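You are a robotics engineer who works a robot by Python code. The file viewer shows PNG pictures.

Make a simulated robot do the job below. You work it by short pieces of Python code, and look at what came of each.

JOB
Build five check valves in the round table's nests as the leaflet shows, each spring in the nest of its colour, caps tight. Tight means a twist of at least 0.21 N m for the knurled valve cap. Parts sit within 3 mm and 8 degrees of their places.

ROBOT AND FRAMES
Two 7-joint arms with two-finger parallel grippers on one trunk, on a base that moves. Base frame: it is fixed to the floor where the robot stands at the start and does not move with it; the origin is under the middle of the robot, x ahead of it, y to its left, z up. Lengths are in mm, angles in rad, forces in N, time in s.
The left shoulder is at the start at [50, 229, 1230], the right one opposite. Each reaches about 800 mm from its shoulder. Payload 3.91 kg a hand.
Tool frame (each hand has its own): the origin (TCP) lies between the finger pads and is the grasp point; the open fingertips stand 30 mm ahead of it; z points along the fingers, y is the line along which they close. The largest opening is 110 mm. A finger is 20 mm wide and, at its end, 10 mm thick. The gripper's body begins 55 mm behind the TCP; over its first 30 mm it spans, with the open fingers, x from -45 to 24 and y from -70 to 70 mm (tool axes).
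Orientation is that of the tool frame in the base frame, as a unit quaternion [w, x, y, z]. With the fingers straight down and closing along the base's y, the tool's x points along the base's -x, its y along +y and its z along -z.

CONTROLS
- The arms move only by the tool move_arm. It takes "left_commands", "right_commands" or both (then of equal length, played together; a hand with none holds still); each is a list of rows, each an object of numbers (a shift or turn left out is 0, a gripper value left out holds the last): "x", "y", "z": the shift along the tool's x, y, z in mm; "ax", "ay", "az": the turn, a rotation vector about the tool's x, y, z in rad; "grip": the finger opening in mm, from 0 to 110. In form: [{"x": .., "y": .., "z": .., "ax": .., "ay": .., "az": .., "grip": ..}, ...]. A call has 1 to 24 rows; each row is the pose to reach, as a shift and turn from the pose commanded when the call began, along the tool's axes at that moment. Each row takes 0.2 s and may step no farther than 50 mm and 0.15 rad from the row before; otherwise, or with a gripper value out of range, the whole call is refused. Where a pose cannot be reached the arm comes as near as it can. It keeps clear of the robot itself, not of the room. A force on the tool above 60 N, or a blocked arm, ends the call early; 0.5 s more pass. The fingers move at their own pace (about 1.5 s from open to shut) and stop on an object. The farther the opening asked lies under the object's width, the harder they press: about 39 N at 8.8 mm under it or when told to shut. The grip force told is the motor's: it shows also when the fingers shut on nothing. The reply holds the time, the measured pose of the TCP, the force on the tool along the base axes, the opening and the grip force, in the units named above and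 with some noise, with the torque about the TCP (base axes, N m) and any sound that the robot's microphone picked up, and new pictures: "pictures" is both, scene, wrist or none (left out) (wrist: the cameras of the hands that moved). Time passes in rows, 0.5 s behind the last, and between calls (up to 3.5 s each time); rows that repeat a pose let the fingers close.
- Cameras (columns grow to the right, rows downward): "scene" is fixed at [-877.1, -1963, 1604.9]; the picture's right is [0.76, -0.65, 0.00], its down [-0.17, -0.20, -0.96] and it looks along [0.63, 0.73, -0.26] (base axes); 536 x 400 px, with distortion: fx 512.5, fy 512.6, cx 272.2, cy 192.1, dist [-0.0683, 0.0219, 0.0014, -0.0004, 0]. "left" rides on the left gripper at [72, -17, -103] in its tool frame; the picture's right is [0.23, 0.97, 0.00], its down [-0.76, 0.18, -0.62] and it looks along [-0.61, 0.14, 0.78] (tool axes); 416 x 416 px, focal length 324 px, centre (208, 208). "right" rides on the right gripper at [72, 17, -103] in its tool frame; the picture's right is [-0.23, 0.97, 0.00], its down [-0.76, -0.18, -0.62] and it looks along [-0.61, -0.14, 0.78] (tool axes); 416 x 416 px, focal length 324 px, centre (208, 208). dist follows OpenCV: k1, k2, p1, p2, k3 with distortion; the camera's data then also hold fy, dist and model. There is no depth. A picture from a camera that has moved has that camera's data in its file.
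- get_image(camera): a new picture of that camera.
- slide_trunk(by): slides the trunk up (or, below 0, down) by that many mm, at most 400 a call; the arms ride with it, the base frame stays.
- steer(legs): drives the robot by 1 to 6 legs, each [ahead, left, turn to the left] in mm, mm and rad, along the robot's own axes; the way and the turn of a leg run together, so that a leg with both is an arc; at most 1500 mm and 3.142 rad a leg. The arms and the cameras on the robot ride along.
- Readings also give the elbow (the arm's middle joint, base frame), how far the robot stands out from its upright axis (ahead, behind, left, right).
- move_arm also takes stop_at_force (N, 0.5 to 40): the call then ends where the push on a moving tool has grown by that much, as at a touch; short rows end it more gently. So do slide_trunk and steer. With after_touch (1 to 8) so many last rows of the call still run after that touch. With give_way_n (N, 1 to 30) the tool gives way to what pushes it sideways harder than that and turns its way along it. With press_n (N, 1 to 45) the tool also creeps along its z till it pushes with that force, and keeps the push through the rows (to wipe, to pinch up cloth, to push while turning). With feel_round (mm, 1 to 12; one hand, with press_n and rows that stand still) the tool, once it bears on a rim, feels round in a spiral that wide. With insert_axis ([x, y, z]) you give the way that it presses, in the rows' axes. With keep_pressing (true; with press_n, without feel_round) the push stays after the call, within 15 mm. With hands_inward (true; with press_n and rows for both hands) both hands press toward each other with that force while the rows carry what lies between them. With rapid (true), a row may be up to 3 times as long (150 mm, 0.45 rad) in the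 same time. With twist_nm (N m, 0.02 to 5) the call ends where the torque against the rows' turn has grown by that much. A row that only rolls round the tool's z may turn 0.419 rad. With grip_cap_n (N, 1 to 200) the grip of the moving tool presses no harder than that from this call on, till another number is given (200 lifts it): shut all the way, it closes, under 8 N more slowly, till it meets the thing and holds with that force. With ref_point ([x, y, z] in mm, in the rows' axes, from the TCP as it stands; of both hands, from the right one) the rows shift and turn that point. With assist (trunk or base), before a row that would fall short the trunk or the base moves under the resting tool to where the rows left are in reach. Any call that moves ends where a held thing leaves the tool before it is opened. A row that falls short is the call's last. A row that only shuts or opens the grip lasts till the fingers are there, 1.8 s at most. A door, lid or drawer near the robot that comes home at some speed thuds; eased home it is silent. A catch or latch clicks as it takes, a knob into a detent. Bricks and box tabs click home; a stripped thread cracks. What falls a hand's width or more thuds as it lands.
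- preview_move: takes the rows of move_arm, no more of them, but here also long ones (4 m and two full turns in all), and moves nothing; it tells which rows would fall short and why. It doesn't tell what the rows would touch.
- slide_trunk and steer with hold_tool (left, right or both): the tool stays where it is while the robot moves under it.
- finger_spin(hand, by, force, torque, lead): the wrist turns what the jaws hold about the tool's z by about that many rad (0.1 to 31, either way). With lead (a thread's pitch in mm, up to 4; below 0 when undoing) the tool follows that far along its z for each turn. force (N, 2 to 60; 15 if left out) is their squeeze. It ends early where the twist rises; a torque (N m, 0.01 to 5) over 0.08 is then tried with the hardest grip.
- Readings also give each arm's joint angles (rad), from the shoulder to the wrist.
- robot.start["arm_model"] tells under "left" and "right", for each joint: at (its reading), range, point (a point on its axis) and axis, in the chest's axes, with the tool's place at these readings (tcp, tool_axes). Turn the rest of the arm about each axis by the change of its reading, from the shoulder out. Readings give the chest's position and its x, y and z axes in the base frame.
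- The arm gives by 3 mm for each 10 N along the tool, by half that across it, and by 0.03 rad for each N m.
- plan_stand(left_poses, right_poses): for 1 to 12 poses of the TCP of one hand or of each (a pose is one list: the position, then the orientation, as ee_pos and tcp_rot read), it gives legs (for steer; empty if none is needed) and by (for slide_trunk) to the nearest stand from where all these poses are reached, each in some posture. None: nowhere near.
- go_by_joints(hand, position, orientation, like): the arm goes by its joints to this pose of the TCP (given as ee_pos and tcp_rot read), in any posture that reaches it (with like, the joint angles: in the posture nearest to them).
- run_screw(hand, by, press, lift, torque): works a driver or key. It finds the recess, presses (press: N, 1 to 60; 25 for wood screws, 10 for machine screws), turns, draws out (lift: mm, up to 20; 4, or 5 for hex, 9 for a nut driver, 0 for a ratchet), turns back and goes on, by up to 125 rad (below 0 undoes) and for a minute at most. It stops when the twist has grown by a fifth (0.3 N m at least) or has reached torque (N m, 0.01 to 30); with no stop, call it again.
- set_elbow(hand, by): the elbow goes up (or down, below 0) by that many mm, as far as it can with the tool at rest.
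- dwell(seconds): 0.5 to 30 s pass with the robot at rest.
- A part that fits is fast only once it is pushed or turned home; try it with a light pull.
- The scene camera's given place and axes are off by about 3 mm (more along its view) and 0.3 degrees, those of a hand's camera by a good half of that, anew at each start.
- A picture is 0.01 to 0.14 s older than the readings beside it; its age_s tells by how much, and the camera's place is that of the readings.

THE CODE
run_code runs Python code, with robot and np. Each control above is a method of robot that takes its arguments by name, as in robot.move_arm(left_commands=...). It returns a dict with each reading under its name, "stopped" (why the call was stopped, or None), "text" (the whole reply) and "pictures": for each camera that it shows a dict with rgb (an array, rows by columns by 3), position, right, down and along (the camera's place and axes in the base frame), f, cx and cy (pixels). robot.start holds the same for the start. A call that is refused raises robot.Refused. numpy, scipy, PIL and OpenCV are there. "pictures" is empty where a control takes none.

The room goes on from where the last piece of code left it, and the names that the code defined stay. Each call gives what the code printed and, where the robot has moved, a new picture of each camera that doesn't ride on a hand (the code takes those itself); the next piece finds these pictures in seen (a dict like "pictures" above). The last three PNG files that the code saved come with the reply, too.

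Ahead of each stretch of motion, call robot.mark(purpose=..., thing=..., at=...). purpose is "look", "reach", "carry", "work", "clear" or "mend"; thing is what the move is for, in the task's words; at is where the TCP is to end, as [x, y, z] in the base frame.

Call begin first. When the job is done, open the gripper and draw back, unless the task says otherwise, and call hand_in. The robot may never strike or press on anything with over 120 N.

Request:
begin()

```text
The code runs in /workdir/runs/start0.
t: 0.0
left_ee_pos: [413.9, -47.1, 1146.8]
left_tcp_rot: [0.0, 0.0, 1.0, 0.0]
left_ft_force: [0.7, -0.1, 1.0]
left_wrist_torque: [0.01, 0.04, -0.04]
left_grip_width: 109.8
left_gripper_force: 0.0
left_joint angles: [1.724, 0.11, -1.415, 1.525, 1.719, -1.747, 1.442]
left_elbow: [355.0, 244.0, 1281.2]
right_ee_pos: [292.3, -296.0, 1197.4]
right_tcp_rot: [0.0, 0.0, 1.0, 0.0]
right_ft_force: [-0.8, 0.1, 0.0]
right_wrist_torque: [0.03, 0.01, 0.03]
right_grip_width: 110.0
right_gripper_force: 0.1
right_joint angles: [0.038, 2.115, 0.356, 2.258, -0.911, 1.499, -2.388]
right_elbow: [61.7, -490.1, 1397.9]
trunk travel left (down, up): [-450.0, 53.0]
robot x, y, heading: [0.0, 2.8, -0.003]
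stands out: [459.0, 295.0, 299.0, 565.0]
chest position: [-0.3, 1.0, 1229.5]
chest axes: [[1.0, 0.0, 0.0], [0.0, 1.0, 0.0], [0.0, 0.0, 1.0]]
at 0 s; pictures: scene
```

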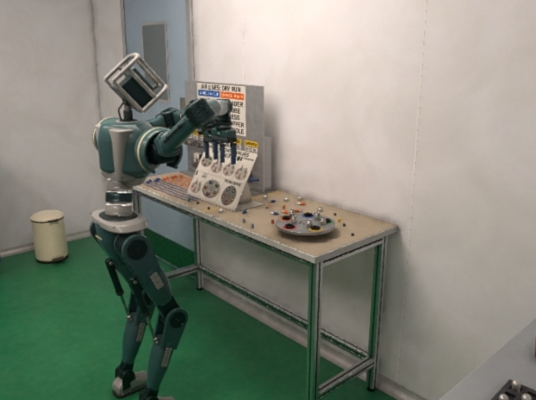

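```python
import numpy as np, cv2
from PIL import Image
print(robot.start.keys())
print(robot.start['arm_model'])
def save(p,name,s=2,crop=None):
    a=p['rgb'] if isinstance(p,dict) else p
    if crop: a=a[crop[1]:crop[3],crop[0]:crop[2]]
    Image.fromarray(cv2.resize(a,None,fx=s,fy=s,interpolation=cv2.INTER_CUBIC)).save(name)
P={}
for c in ['scene','left','right']:
    r=robot.get_image(camera=c)
    P[c]=r['pictures'][c]
    print(c,{k:v for k,v in P[c].items() if k!='rgb'})
save(P['scene'],'s.png',4,(130,70,410,290))
save(P['left'],'l.png');save(P['right'],'r.png')
print(r.keys())
```

```text
dict_keys(['stopped', 'text', 't', 'left_ee_pos', 'left_tcp_rot', 'left_ft_force', 'left_wrist_torque', 'left_grip_width', 'left_gripper_force', 'left_joint angles', 'left_elbow', 'right_ee_pos', 'right_tcp_rot', 'right_ft_force', 'right_wrist_torque', 'right_grip_width', 'right_gripper_force', 'right_joint angles', 'right_elbow', 'trunk travel left (down, up)', 'robot x, y, heading', 'stands out', 'chest position', 'chest axes', 'pictures', 'arm_model'])
{'left': {'at': [1.72491, 0.10908, -1.41564, 1.52472, 1.71845, -1.7476, 1.44147], 'range': [[-1.15192, 2.96706], [-0.40143, 2.56563], [-2.56563, 2.56563], [0.03491, 2.51327], [-2.86234, 2.86234], [-2.00713, 2.00713], [-3.00197, 3.00197]], 'point': [[50.0, 164.6, 0.0], [50.0, 229.0, 0.0], [141.4, 239.1, 14.2], [356.2, 243.1, 50.7], [388.0, 152.5, 70.5], [414.0, -46.6, 106.4], [414.0, -46.6, 51.4]], 'axis': [[0.0, -1.0, 0.0], [-0.1535, 0.0, 0.9882], [-0.9823, -0.109, -0.1526], [0.1683, -0.1536, -0.9737], [-0.1278, 0.9761, -0.176], [-0.9915, -0.1298, 0.0002], [0.0001, 0.0002, 1.0]], 'slides': [False, False, False, False, False, False, False], 'tcp': [414.0, -46.6, -83.6], 'tool_axes': [[-1.0, -0.0008, 0.0001], [-0.0008, 1.0, -0.0002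], [-0.0001, -0.0002, -1.0]]}, 'right': {'at': [0.0377, 2.11447, 0.35535, 2.25915, -0.91193, 1.49906, -2.38778], 'range': [[-1.15192, 2.96706], [-0.40143, 2.56563], [-2.56563, 2.56563], [0.03491, 2.51327], [-2.86234, 2.86234], [-2.00713, 2.00713], [-3.00197, 3.00197]], 'point': [[50.0, -164.6, 0.0], [50.0, -229.0, 0.0], [48.2, -308.6, 48.1], [62.5, -490.7, 166.9], [143.7, -436.1, 172.3], [292.1, -296.8, 157.7], [292.1, -296.8, 102.7]], 'axis': [[0.0, -1.0, 0.0], [-0.9993, 0.0, -0.0377], [-0.0195, -0.8558, 0.5169], [-0.3779, 0.485, 0.7887], [0.7272, 0.6827, -0.0714], [-0.6844, 0.7291, 0.0001], [0.0002, 0.0003, -1.0]], 'slides': [False, False, False, False, False, False, False], 'tcp': [292.1, -296.8, -32.3], 'tool_axes': [[-1.0, 0.0, -0.0002], [0.0, 1.0, 0.0003], [0.0002, 0.0003, -1.0]]}}
scene {'position': array([ -877.1, -1963. ,  1604.9]), 'right': array([ 0.7617, -0.6479,  0.    ]), 'down': array([-0.1701, -0.2   , -0.9649]), 'along': array([ 0.6252,  0.735 , -0.2626]), 'f': 512.5, 'cx': 272.2, 'cy': 192.1, 'fy': 512.6, 'dist': array([-0.0683,  0.0219,  0.0014, -0.0004,  0.    ]), 'model': 'radial', 'age_s': 0.033}
left {'position': array([ 340.2,  -64.1, 1250.5]), 'right': array([-2.261e-01,  9.741e-01, -3.000e-04]), 'down': array([0.7618, 0.177 , 0.6231]), 'along': array([ 0.607 ,  0.1407, -0.7822]), 'f': 324.3, 'cx': 208.0, 'cy': 208.0, 'age_s': 0.035}
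right {'position': array([ 219.3, -280.5, 1300.6]), 'right': array([0.2259, 0.9742, 0.0011]), 'down': array([ 0.7608, -0.1771,  0.6244]), 'along': array([ 0.6085, -0.1402, -0.7811]), 'f': 324.3, 'cx': 208.0, 'cy': 208.0, 'age_s': 0.045}
dict_keys(['stopped', 'text', 'taken', 'pictures'])
at 0 s; pictures: s.png, l.png, r.png
```

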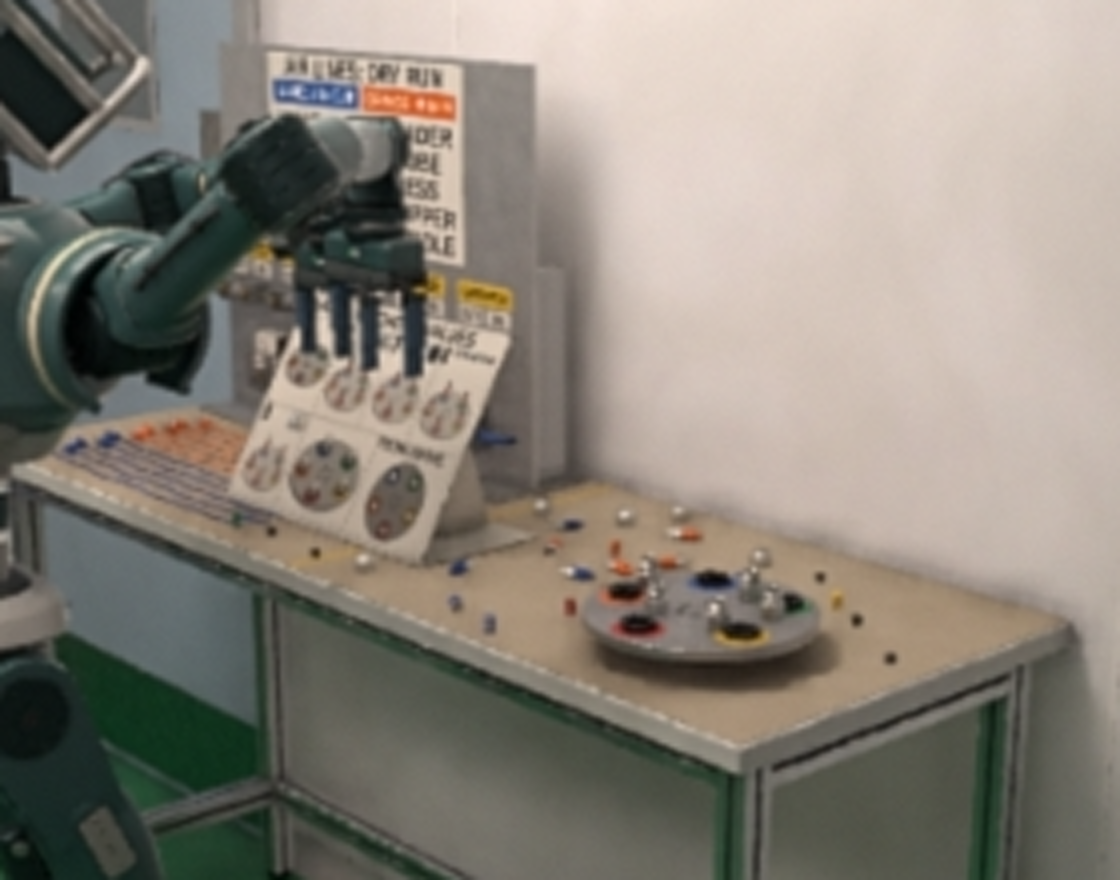

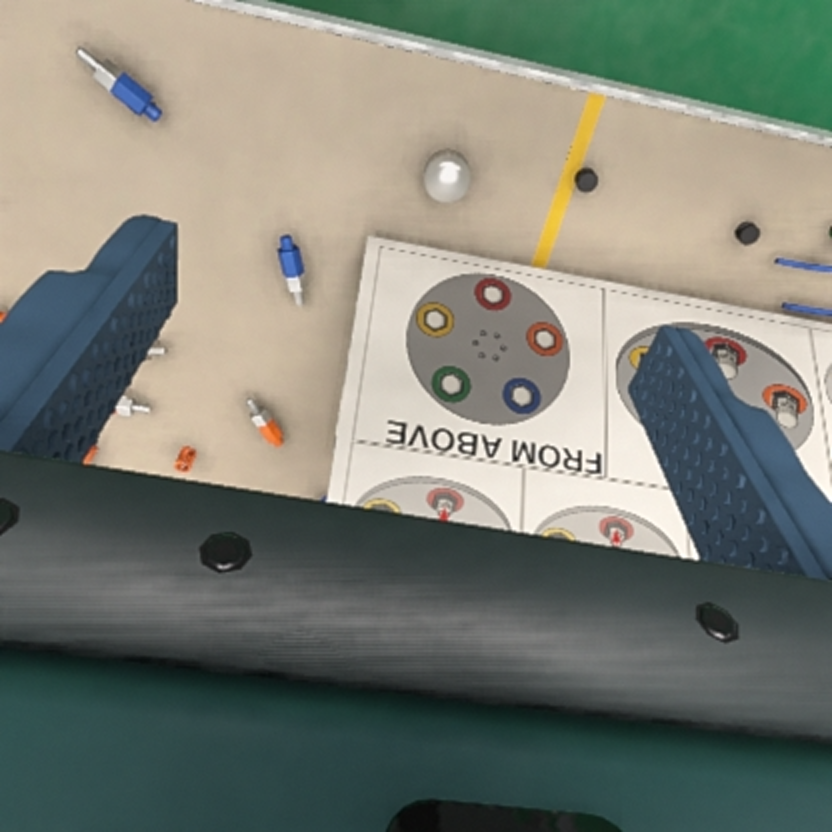

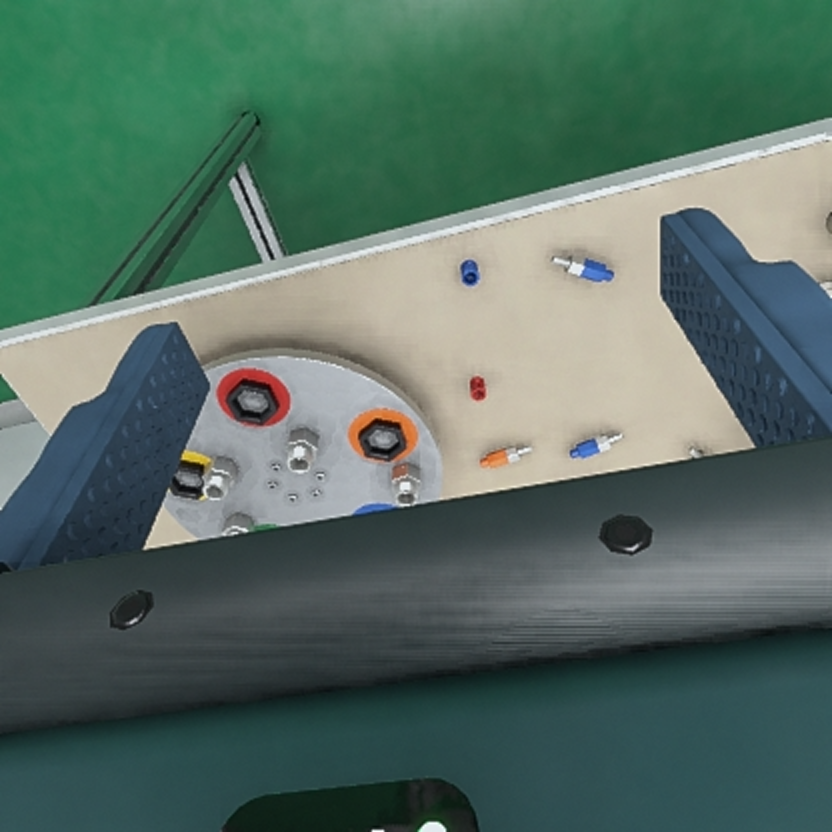

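```python
from scipy.spatial.transform import Rotation as Rot
def ray(p,u,v):
    if 'dist' in p:
        K=np.array([[p['f'],0,p['cx']],[0,p.get('fy',p['f']),p['cy']],[0,0,1]])
        x,y=cv2.undistortPoints(np.array([[[u,v]]],float),K,np.array(p['dist'],float))[0,0]
    else: x,y=(u-p['cx'])/p['f'],(v-p['cy'])/p['f']
    d=p['along']+x*p['right']+y*p['down']; return np.array(p['position'],float),d/np.linalg.norm(d)
def onz(p,u,v,z):
    o,d=ray(p,u,v); return o+d*(z-o[2])/d[2]
def tri(obs):
    A=np.zeros((3,3));b=np.zeros(3);R=[ray(*o) for o in obs]
    for o,d in R:
        M=np.eye(3)-np.outer(d,d);A+=M;b+=M@o
    X=np.linalg.solve(A,b)
    return X,[round(float(np.linalg.norm(np.cross(X-o,d))),1) for o,d in R]
def proj(p,X):
    d=np.array(X,float)-p['position'];x,y=d@p['right']/(d@p['along']),d@p['down']/(d@p['along'])
    if 'dist' in p:
        k1,k2,p1,p2,k3=p['dist'];r2=x*x+y*y;k=1+k1*r2+k2*r2*r2
        x,y=x*k+2*p1*x*y+p2*(r2+2*x*x),y*k+p1*(r2+2*y*y)+2*p2*x*y
    return np.array([p['cx']+p['f']*x,p['cy']+p.get('fy',p['f'])*y])
np.set_printoptions(precision=1,suppress=True)
S=P['scene']
def sc(a,b): return (S,130+(a+.5)/4-.5,70+(b+.5)/4-.5)
print('blue',tri([sc(490,623),(P['right'],235,136)]))
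print('red',tri([sc(570,606),(P['right'],238.7,194)]))
print('rednest',tri([sc(638,622),(P['right'],126.5,200)]))
print('orangenest',tri([sc(626,591),(P['right'],191,219)]))
print('fit',tri([(P['left'],64,47),(P['right'],297,135)]))
print('ball',tri([(P['left'],223.5,88),sc(364,561)]))
print('leaf corner',tri([(P['left'],184,118.5),sc(420,563)]))
Z=800
X,_=tri([(P['left'],64,47),(P['right'],297,135)]);Z=X[2]-5
for n,a,b in [('corner near right',742,752),('corner far right',1072,622),('far',600,484),('left near',15,468),('cap?',541,508),('cap',625,518),('cap',679,514),('cap',760,557),('k',820,578),('yel',836,602),('k',856,621),('k',890,659),('green',236,521),('k',271,532),('k',315,553),('or',616,551),('bluespr?',456,604),('bluefit',460,567)]:
    print(n,onz(*sc(a,b),Z+3))
save(P['scene'],'s.png',8,(230,180,380,270))
```

```text
blue (array([ 430.8, -289.7,  876.7]), [0.2, 0.2])
red (array([ 534. , -302.1,  876.5]), [1.1, 1.1])
rednest (array([ 483.4, -468.7,  910.9]), [3.1, 3.1])
orangenest (array([ 542.8, -383.4,  910.7]), [3.4, 3.4])
fit (array([ 458.4, -200.4,  859. ]), [0.2, 0.2])
ball (array([454.2, -18.9, 879.4]), [1.3, 1.3])
leaf corner (array([505. , -57.2, 874.6]), [2.0, 2.0])
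corner near right [ 415.7 -693.9  857. ]
corner far right [ 967.6 -667.6  857. ]
far [955.8 127.4 857. ]
left near [368.  746.7 857. ]
cap? [813.5  85.3 857. ]
cap [867.  -24.3 857. ]
cap [934.7 -56.5 857. ]
cap [ 877.6 -263.5  857. ]
k [ 871.1 -370.7  857. ]
yel [ 817.9 -445.4  857. ]
k [ 784.6 -506.2  857. ]
k [ 718.4 -614.3  857. ]
green [467.  297.3 857. ]
k [474.5 223.5 857. ]
k [466.3 108.6 857. ]
or [ 758.4 -128.6  857. ]
bluespr? [ 478.4 -165.9  857. ]
bluefit [568.8 -55.3 857. ]
at 0 s; pictures: s.png
```

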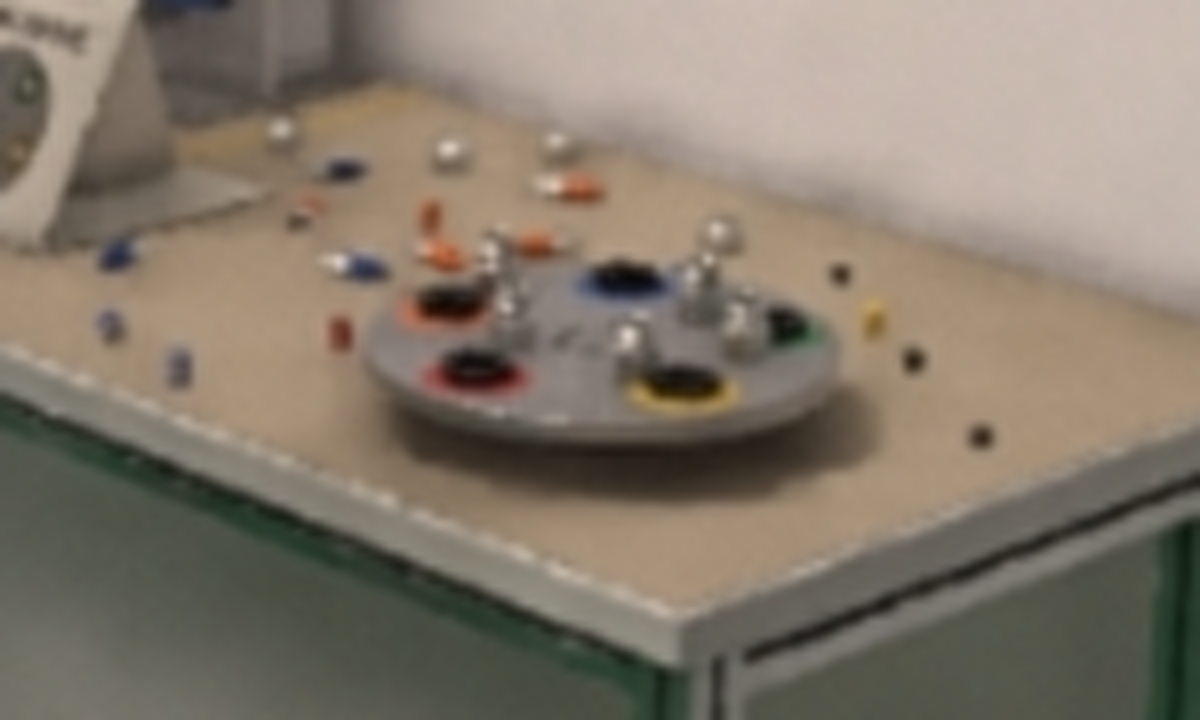

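```python
bl=onz(*sc(228,495),874);br=onz(*sc(420,563),874);print(bl,br)
o,d=ray(*sc(512,333));e=(bl-br)/np.linalg.norm(bl-br)
t=((br-o)@e)/(d@e);tr=o+t*d;print(tr,np.linalg.norm(tr-br),np.linalg.norm(bl-br))
print(onz(P['left'],416,165,874),onz(P['left'],184,118.5,874))
def q2R(q): return Rot.from_quat([q[1],q[2],q[3],q[0]]).as_matrix()
def R2q(R):
    x,y,z,w=Rot.from_matrix(R).as_quat();return [float(w),float(x),float(y),float(z)]
R0=np.diag([-1.,1,-1])
def RZ(a): return Rot.from_euler('z',a,degrees=True).as_matrix()
def RY(a): return Rot.from_euler('y',a,degrees=True).as_matrix()
def RX(a): return Rot.from_euler('x',a,degrees=True).as_matrix()
CAM={'left':dict(p=np.array([72,-17,-103.]),right=np.array([.2261,.9741,0]),down=np.array([-.7618,.177,-.6231]),along=np.array([-.607,.1407,.7822])),
     'right':dict(p=np.array([72,17,-103.]),right=np.array([-.2261,.9741,0]),down=np.array([-.7618,-.177,-.6231]),along=np.array([-.607,-.1407,.7822]))}
def vcam(h,pos,R):
    c=CAM[h];return dict(position=np.array(pos)+R@c['p'],right=R@c['right'],down=R@c['down'],along=R@c['along'],f=324.3,cx=208,cy=208)
tl=tr+bl-br
for pos,R in [((410,70,1130),RY(-25)@R0),((400,90,1120),RY(-30)@R0),((400,90,1120),RZ(-5)@RY(-35)@R0),((400,90,1150),RY(-25)@R0)]:
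    v=vcam('left',pos,R);print(v['position'],[proj(v,X) for X in (bl,br,tr,tl)])
```

```text
[494.9 362.  874. ] [509.1 -54.8 874. ]
[ 657.3  -49.8 1135.3] 300.4299180699869 417.1161087812625
[497.3 258.9 874. ] [503.4 -56.3 874. ]
[ 301.2   53.  1192.9] [array([472.1,  76.5]), array([ 86.3, -13.4]), array([ 40.9, 290.5]), array([418.8, 339.4])]
[ 286.1   73.  1173.2] [array([466.8,  65.1]), array([ 61.9, -31.7]), array([ 27.2, 277.8]), array([395.1, 327.8])]
[ 280.9   83.4 1163.1] [array([517.6,  26.1]), array([ 74.1, -46.3]), array([ 59. , 261.2]), array([424.7, 312.1])]
[ 291.2   73.  1212.9] [array([444.4,  67. ]), array([ 72.4, -20. ]), array([ 29.6, 270.7]), array([394.1, 320. ])]
at 0 s; pictures: none, as the robot has not moved
```

```python
from scipy.spatial.transform import Slerp
ST={}
def upd(r):
    for k,v in r.items():
        if k not in('pictures','text'): ST[k]=v
    return r
upd(robot.start)
CMD={h:(np.array(ST[h+'_ee_pos'],float),q2R(ST[h+'_tcp_rot'])) for h in('left','right')}
def meas(h): return np.array(ST[h+'_ee_pos'],float),q2R(ST[h+'_tcp_rot'])
def sync(h): CMD[h]=meas(h)
def torows(h,poses):
    p0,Rr=CMD[h];rows=[]
    for p,R,g in poses:
        d=Rr.T@(np.array(p)-p0);a=Rot.from_matrix(Rr.T@R).as_rotvec()
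        row=dict(x=float(d[0]),y=float(d[1]),z=float(d[2]),ax=float(a[0]),ay=float(a[1]),az=float(a[2]))
        if g is not None: row['grip']=float(g)
        rows.append(row)
    return rows
def path(h,wps,grip=None,step=42,astep=0.13,rnd=25,n=None,start=None):
    """smooth path through waypoints [(p,R)], corners rounded, eased ends"""
    p0,Ra=start or CMD[h]
    ps=[np.array(p0,float)]+[np.array(w[0],float) for w in wps];Rs=[Ra]+[w[1] for w in wps]
    rot=Rot.from_matrix(np.array(Rs))
    c=[max(np.linalg.norm(ps[i+1]-ps[i])/step,(rot[i].inv()*rot[i+1]).magnitude()/astep,1e-3) for i in range(len(wps))]
    s=np.r_[0,np.cumsum(c)];sl=Slerp(s,rot);ps=np.array(ps)
    f=lambda t:np.array([np.interp(t,s,ps[:,k]) for k in range(3)])
    N=n or int(np.ceil(s[-1]*1.12+0.6))
    u=np.arange(1,N+1)/N
    w=np.minimum(1,np.minimum((np.arange(N)+1)/1.6,(N-np.arange(N))/2.2));T=np.cumsum(w)/w.sum()*s[-1]
    out=[]
    for t in T:
        t=min(t,s[-1]);hw=min(rnd/step,t,s[-1]-t)
        p=np.mean([f(t+x*hw) for x in np.linspace(-1,1,7)],0)
        out.append((p,sl(t).as_matrix(),grip))
    return out
def brief(r,hs):
    for h in hs:
        p,R=meas(h)
        print(h,'pos',p,'zaxis',np.round(R[:,2],3).tolist(),'yaw %.1f'%np.degrees(np.arctan2(-R[0,1],R[1,1])),'F',ST[h+'_ft_force'],'T',ST[h+'_wrist_torque'],'w',ST[h+'_grip_width'],'gf',ST[h+'_gripper_force'])
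    if r.get('stopped'): print('STOPPED',r['stopped'])
    for l in r['text'].split('\n'):
        k=l.split(':')[0]
        if not(k.startswith('left_') or k.startswith('right_') or k in('t','trunk travel left (down, up)','robot x, y, heading','stands out','chest position','chest axes','stopped')): print('  |',l)
def run(L=None,Rr=None,pictures='wrist',quiet=False,**kw):
    hs={h:list(x) for h,x in(('left',L),('right',Rr)) if x}
    N=max(len(x) for x in hs.values())
    for x in hs.values(): x+= [x[-1]]*(N-len(x))
    k=int(np.ceil(N/24));cuts=[round(N*i/k) for i in range(k+1)]
    for a,b in zip(cuts[:-1],cuts[1:]):
        args={h+'_commands':torows(h,x[a:b]) for h,x in hs.items()}
        r=upd(robot.move_arm(pictures=pictures if b==N else 'none',**args,**kw))
        for h,x in hs.items():
            CMD[h]=(np.array(x[b-1][0],float),x[b-1][1])
            e=np.linalg.norm(meas(h)[0]-CMD[h][0])
            if r['stopped'] or e>4: 
                if not quiet: print('resync',h,round(e,1))
                sync(h)
        if r['stopped']: break
    if not quiet or r['stopped']: brief(r,hs)
    for c,p in r['pictures'].items(): P[c]=p
    return r
def prev(h,poses):
    r=robot.preview_move(**{h+'_commands':torows(h,poses)});print(r['text'])
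def pic(c):
    P[c]=robot.get_image(camera=c)['pictures'][c];return P[c]
def lookpose(h,cpos,target,px=(208,125),up=np.array([0,0,1.])):
    d=np.array(target,float)-cpos;d/=np.linalg.norm(d)
    c=CAM[h];dt=c['along']+(px[0]-208)/324.3*c['right']+(px[1]-208)/324.3*c['down'];dt/=np.linalg.norm(dt)
    R,_=Rot.align_vectors([d,up],[dt,c['down']],weights=[1000,1]);R=R.as_matrix()
    return np.array(cpos)-R@c['p'],R
for cp in [(270,150,1230),(290,150,1200),(250,150,1230)]:
    p,R=lookpose('left',np.array(cp,float),(580,153,1010),px=(208,125))
    v=vcam('left',p,R);print(p,R[:,2]*100,[proj(v,X) for X in (bl,br,tr,tl)])
    prev('left',[(p,R,None)])
```

```text
[ 386.   151.4 1178.7] [ 50.7   0.5 -86.2] [array([408.4, -31.9]), array([ 15.4, -22.1]), array([ 40.3, 248.8]), array([388.1, 246.7])]
every row is in reach
[ 407.8  151.5 1153.1] [ 53.9   0.6 -84.2] [array([433.8, -52. ]), array([ -8.3, -40.8]), array([ 27.8, 258.2]), array([401.7, 256.6])]
every row is in reach
[ 367.4  151.4 1182.1] [ 53.2   0.5 -84.7] [array([401.9, -27.2]), array([ 21.5, -17.7]), array([ 48.6, 243. ]), array([379.2, 241.1])]
every row is in reach
at 0 s; pictures: scene
```

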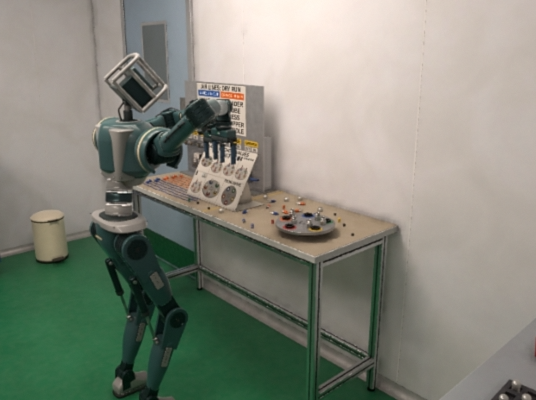

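```python
p1,R1=lookpose('left',np.array([290,150,1225.]),(545,153,940),px=(208,95))
p2,R2=lookpose('left',np.array([305,150,1225.]),(620,153,1075),px=(208,85))
print(p1,p2,R1[:,2]*100,R2[:,2]*100)
robot.mark(purpose='look',thing='leaflet',at=p2.tolist())
run(L=path('left',[(p1,R1)]))
A1=P['left'];save(A1['rgb'][::-1,::-1][150:],'a1.png',3)
run(L=path('left',[(p2,R2)]))
A2=P['left'];save(A2['rgb'][::-1,::-1][150:],'a2.png',3)
```

```text
[ 397.8  151.6 1158.2] [ 430.7  151.5 1208.4] [ 38.3   0.5 -92.4] [ 72.9   0.7 -68.5]
left pos [ 396.8  150.7 1159.1] zaxis [0.385, 0.002, -0.923] yaw -11.2 F [-0.6, -0.8, -0.8] T [-0.04, 0.03, 0.0] w 109.8 gf 0.1
  | left joints allow a turn about the tool's z of: [4.189, -1.745]
left pos [ 430.4  149.6 1208.8] zaxis [0.729, 0.014, -0.684] yaw -8.1 F [-0.4, -0.1, 0.8] T [-0.04, -0.04, 0.01] w 109.8 gf 0.1
  | left joints allow a turn about the tool's z of: [4.363, -1.92]
at 3 s; pictures: scene, a1.png, a2.png
```

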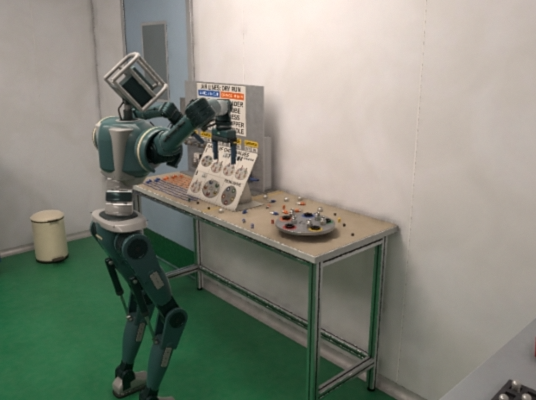

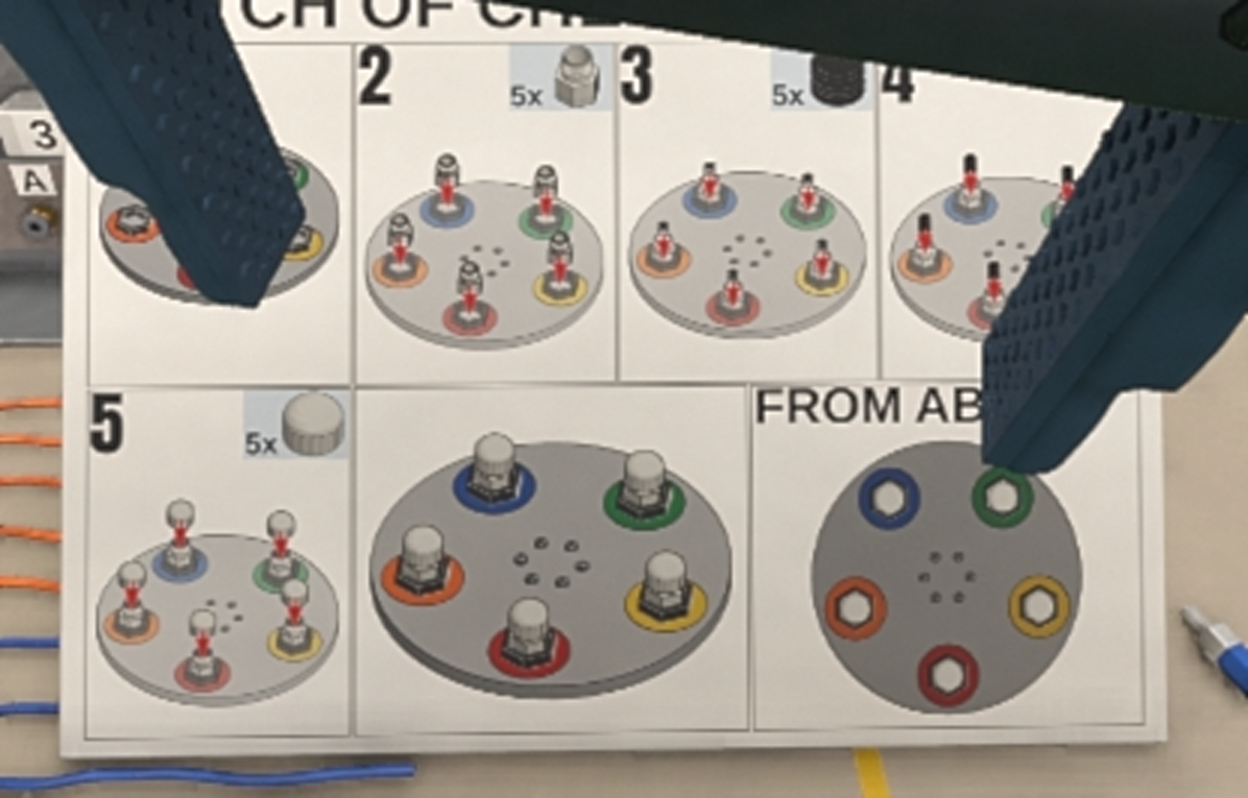

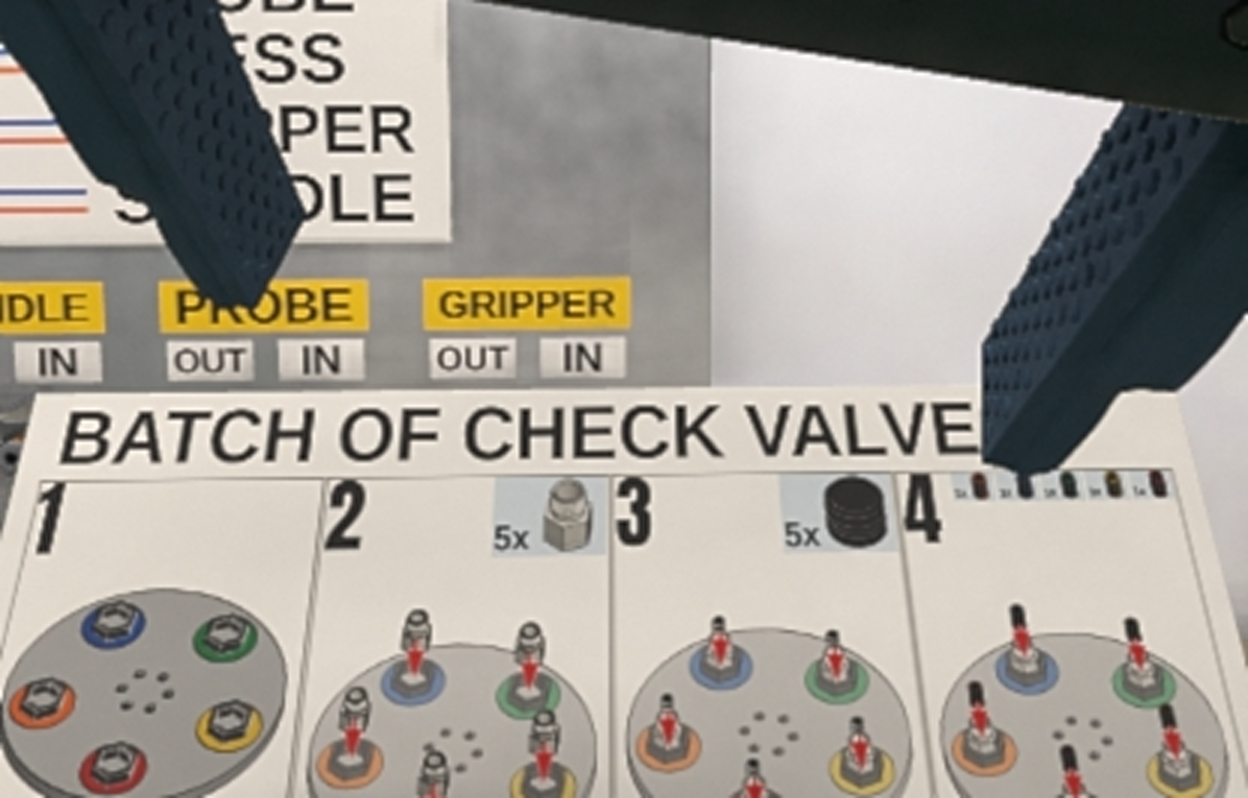

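```python
def avgpic(c,n=4):
    ps=[robot.get_image(camera=c)['pictures'][c] for _ in range(n)]
    p=dict(ps[0]);p['rgb']=np.mean([q['rgb'].astype(float) for q in ps],0).round().astype(np.uint8)
    for k in('position','right','down','along'): p[k]=np.mean([q[k] for q in ps],0)
    P[c]=p;return p
A2=avgpic('left')
a=A2['rgb'][::-1,::-1][150:]
save(a,'a1.png',6,(160,150,400,266))
a=A1['rgb'][::-1,::-1][150:]
save(a,'a2.png',6,(25,125,255,245))
B0=avgpic('right')
save(B0,'r.png',8,(75,165,235,275))
```

```text
at 3 s; pictures: a1.png, a2.png, r.png
```

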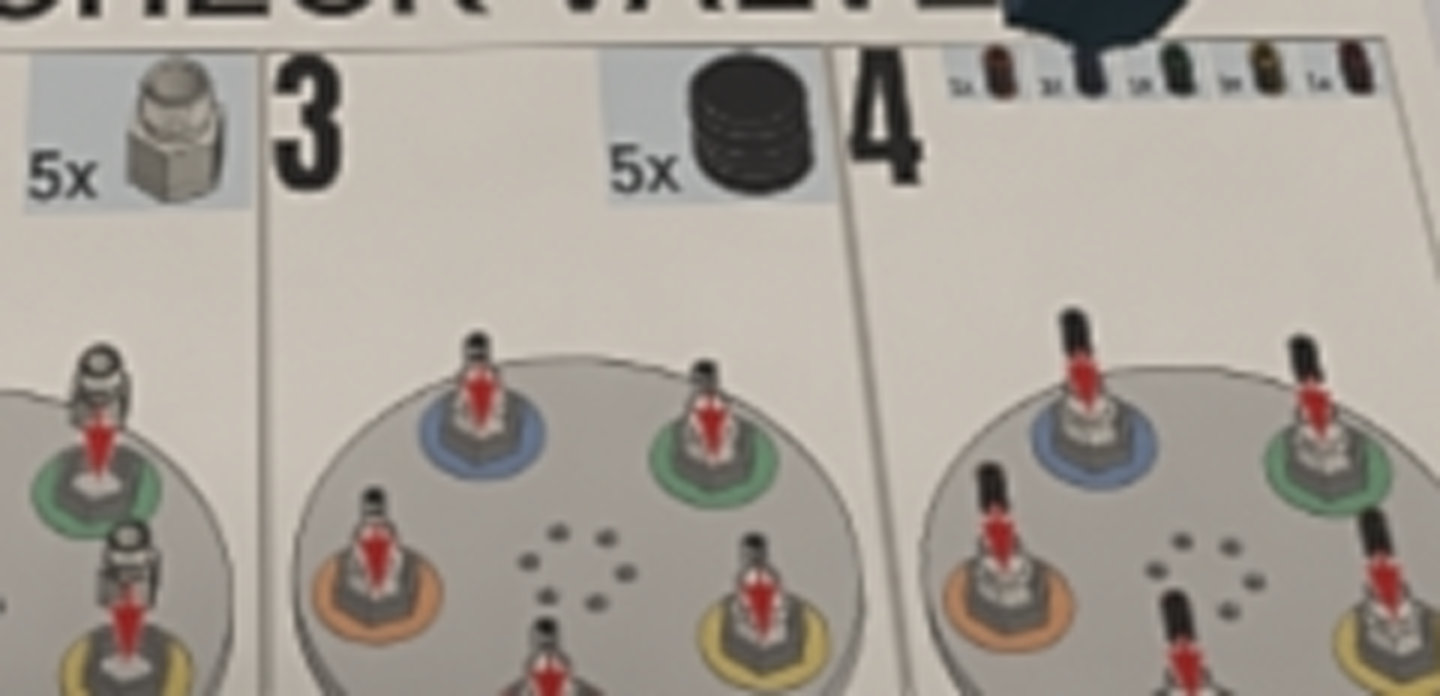

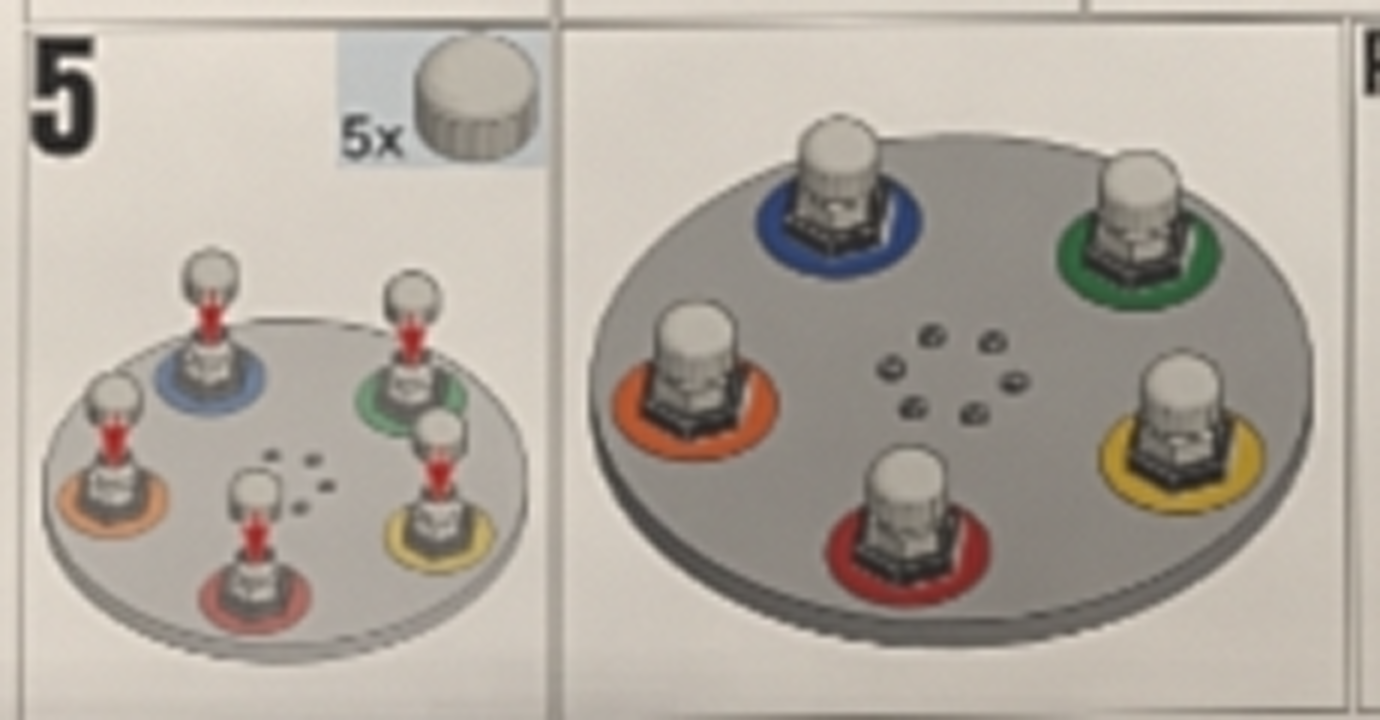

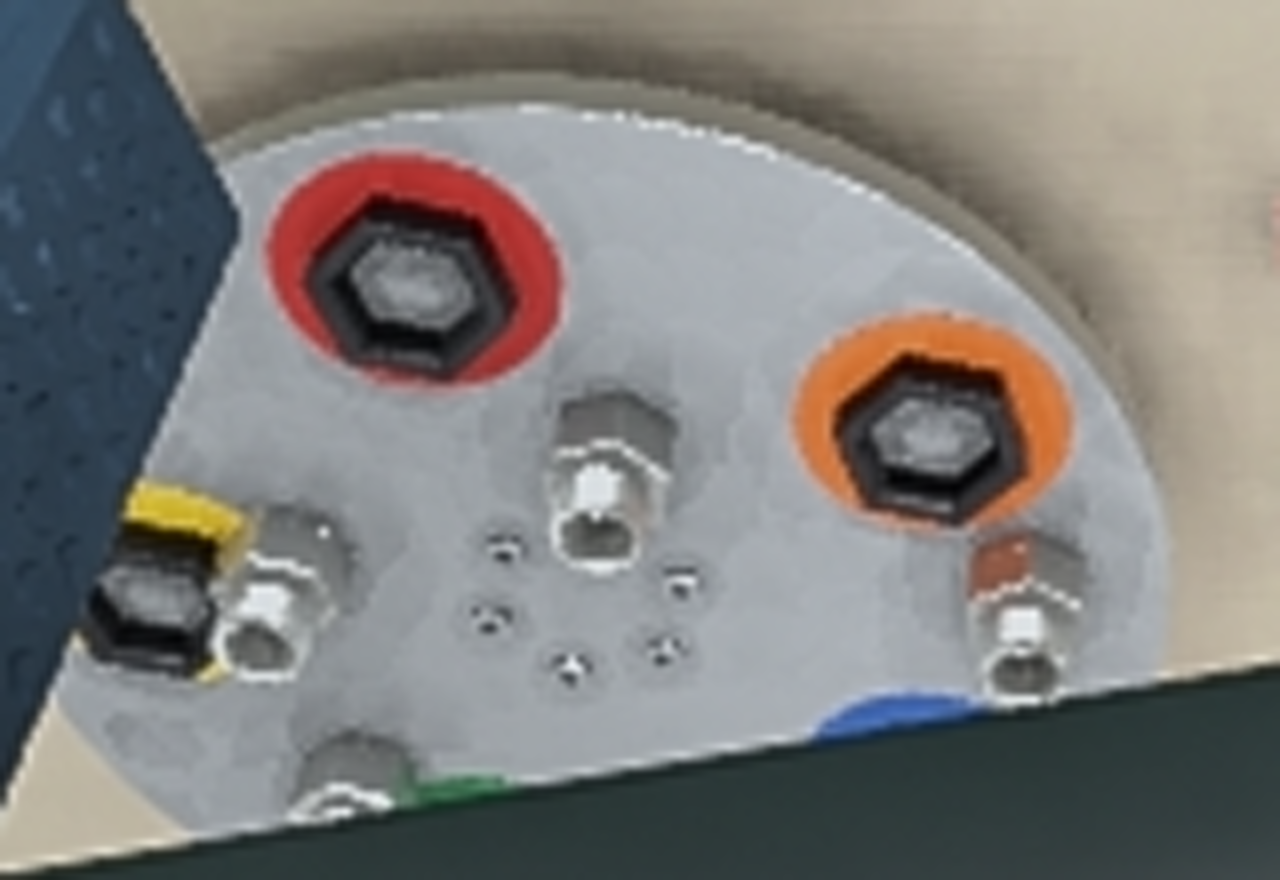

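```python
S=avgpic('scene',6)
save(S,'s.png',8,(230,180,380,270))
save(S,'s2.png',8,(130,165,280,240))
def s8(a,b): return (S,230+(a+.5)/8-.5,180+(b+.5)/8-.5)
TZ=867
parts={}
for n,a,b,h in [('cap1',281,133,8),('cap2',450,154,8),('cap3',559,148,8),('cap4',720,234,8),('pop1',840,274,6),('syel',875,319,11),('pop2',913,361,6),('pop3',981,436,6),('sor',431,217,11),('sred',341,333,11),('sblue',180,368,11),('?',298,222,5)]:
    parts[n]=onz(*s8(a,b),TZ+h);print(n,parts[n])
for n,a,b,h in [('sgreen',236,521,11),('pop4',271,532,6),('pop5',315,553,6),('cap5',364,561,8)]:
    parts[n]=onz(*sc(a,b),TZ+h);print(n,parts[n])
print(tri([sc(271,532),(robot.start['pictures'].get('left') or dict(position=np.array([340.2,-64.1,1250.5]),right=np.array([-.2261,.9741,0]),down=np.array([.7618,.177,.6231]),along=np.array([.607,.1407,-.7822]),f=324.3,cx=208,cy=208),373.5,116.3)]))
for n,a,b in [('corner near right',742,752),('corner far right',1072,622),('far',600,484),('left near',15,468)]: print(n,onz(*sc(a,b),TZ))
AM=robot.start['arm_model']
def fk(h,q):
    m=AM[h];R=np.eye(3);t=np.zeros(3);pts=[];axs=[]
    for i in range(7):
        a=np.array(m['axis'][i]);a=a/np.linalg.norm(a);p=np.array(m['point'][i])
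        pts.append(R@p+t);axs.append(R@a)
        Ri=Rot.from_rotvec(a*(q[i]-m['at'][i])).as_matrix()
        t=R@(p-Ri@p)+t;R=R@Ri
    return R@np.array(m['tcp'])+t,R@np.array(m['tool_axes']).T,np.array(pts),np.array(axs)
for h in('left','right'):
    p,R,pts,_=fk(h,ST[h+'_joint angles']);print(p+ST['chest position'],ST[h+'_ee_pos'],np.abs(R-q2R(ST[h+'_tcp_rot'])).max()*100)
    print(np.linalg.norm(pts[3]-pts[1]),np.linalg.norm(pts[5]-pts[3]),np.linalg.norm(pts[5]-p))
print(ST['stands out'],ST['trunk travel left (down, up)'])
```

```text
cap1 [777.4  43.1 875. ]
cap2 [828.6 -66.4 875. ]
cap3 [ 892.1 -101.8  875. ]
cap4 [ 835.8 -303.6  875. ]
pop1 [ 837.  -401.3  873. ]
syel [ 778.6 -482.3  878. ]
pop2 [ 751.1 -535.9  873. ]
pop3 [ 687.3 -640.9  873. ]
sor [ 719.4 -170.9  878. ]
sred [ 532.8 -305.4  878. ]
sblue [ 427.1 -294.4  878. ]
? [ 663.4 -111.1  872. ]
sgreen [429.3 233.8 878. ]
pop4 [445.6 176.7 873. ]
pop5 [437.5  64.2 873. ]
cap5 [460.6  -7.2 875. ]
(array([445.3, 168.8, 874.6]), [4.0, 4.0])
corner near right [ 398.4 -711.   867. ]
corner far right [ 942.9 -685.   867. ]
far [931.2  99.4 867. ]
left near [351.3 710.3 867. ]
[ 431.6  150.3 1206.3] [430.4, 149.6, 1208.8] 0.1026047247123926
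310.6891216561771 300.6154155215232 189.99999995728925
[ 292.8 -296.4 1197.3] [292.4, -296.1, 1197.4] 0.15979680547177583
310.6424759849524 300.6626355710155 189.99999999996376
[469.0, 295.0, 506.0, 566.0] [-450.0, 53.0]
at 3 s; pictures: s.png, s2.png
```

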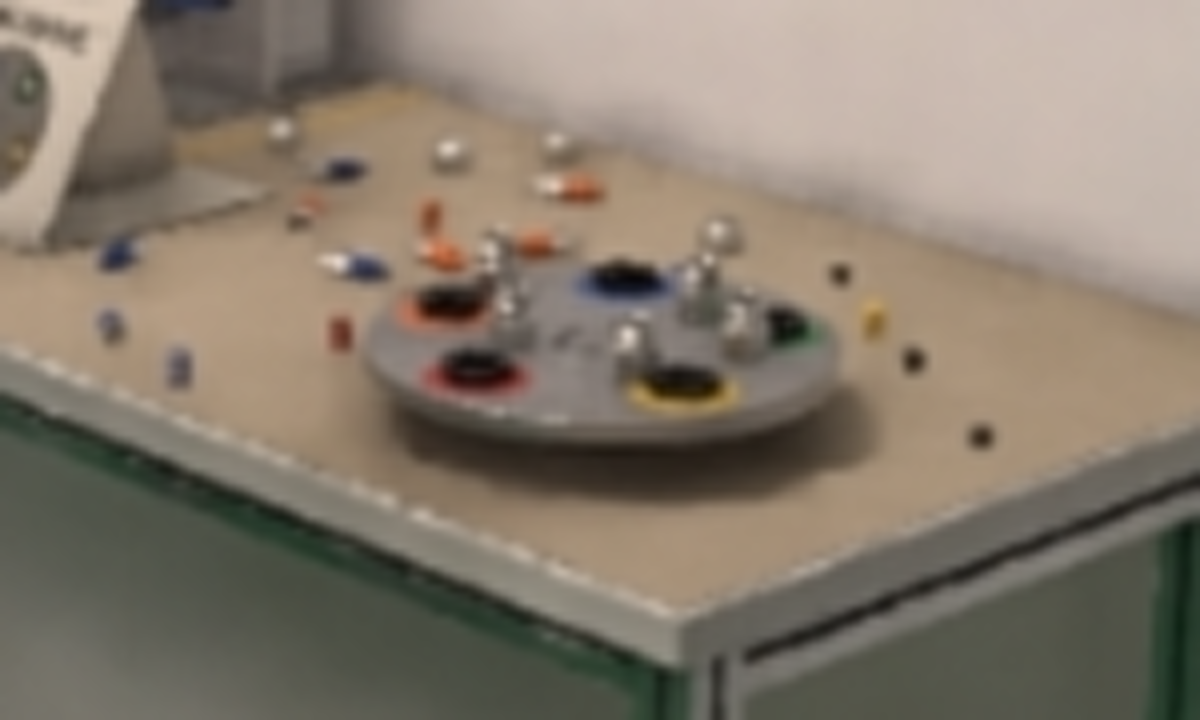

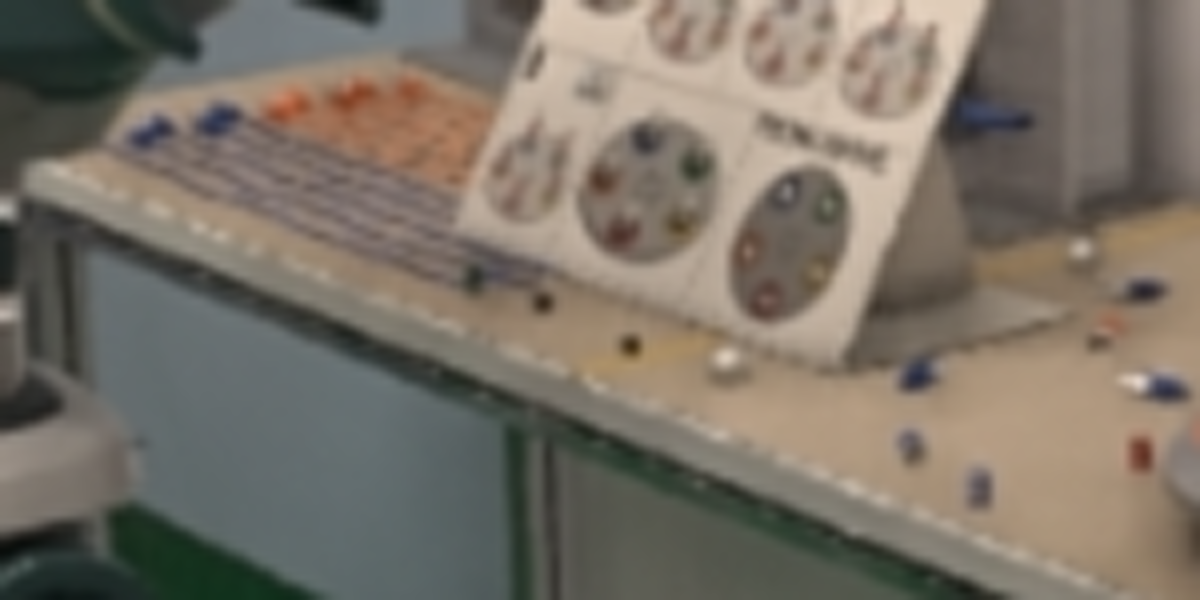

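```python
a=S['rgb'].copy();a=(255*(a/255.)**0.6).astype(np.uint8)
b=cv2.resize(a[150:400,60:410],None,fx=4,fy=4,interpolation=cv2.INTER_CUBIC)
for z in range(0,1300,100):
    for x in (0,100,200,300):
        u,v=proj(S,(x,0,z));cv2.circle(b,(int((u-60+.5)*4),int((v-150+.5)*4)),3,(255,0,0) if x==0 else (255,255,0),-1)
Image.fromarray(b).save('s3.png')
```

```text
at 3 s; pictures: s3.png
```

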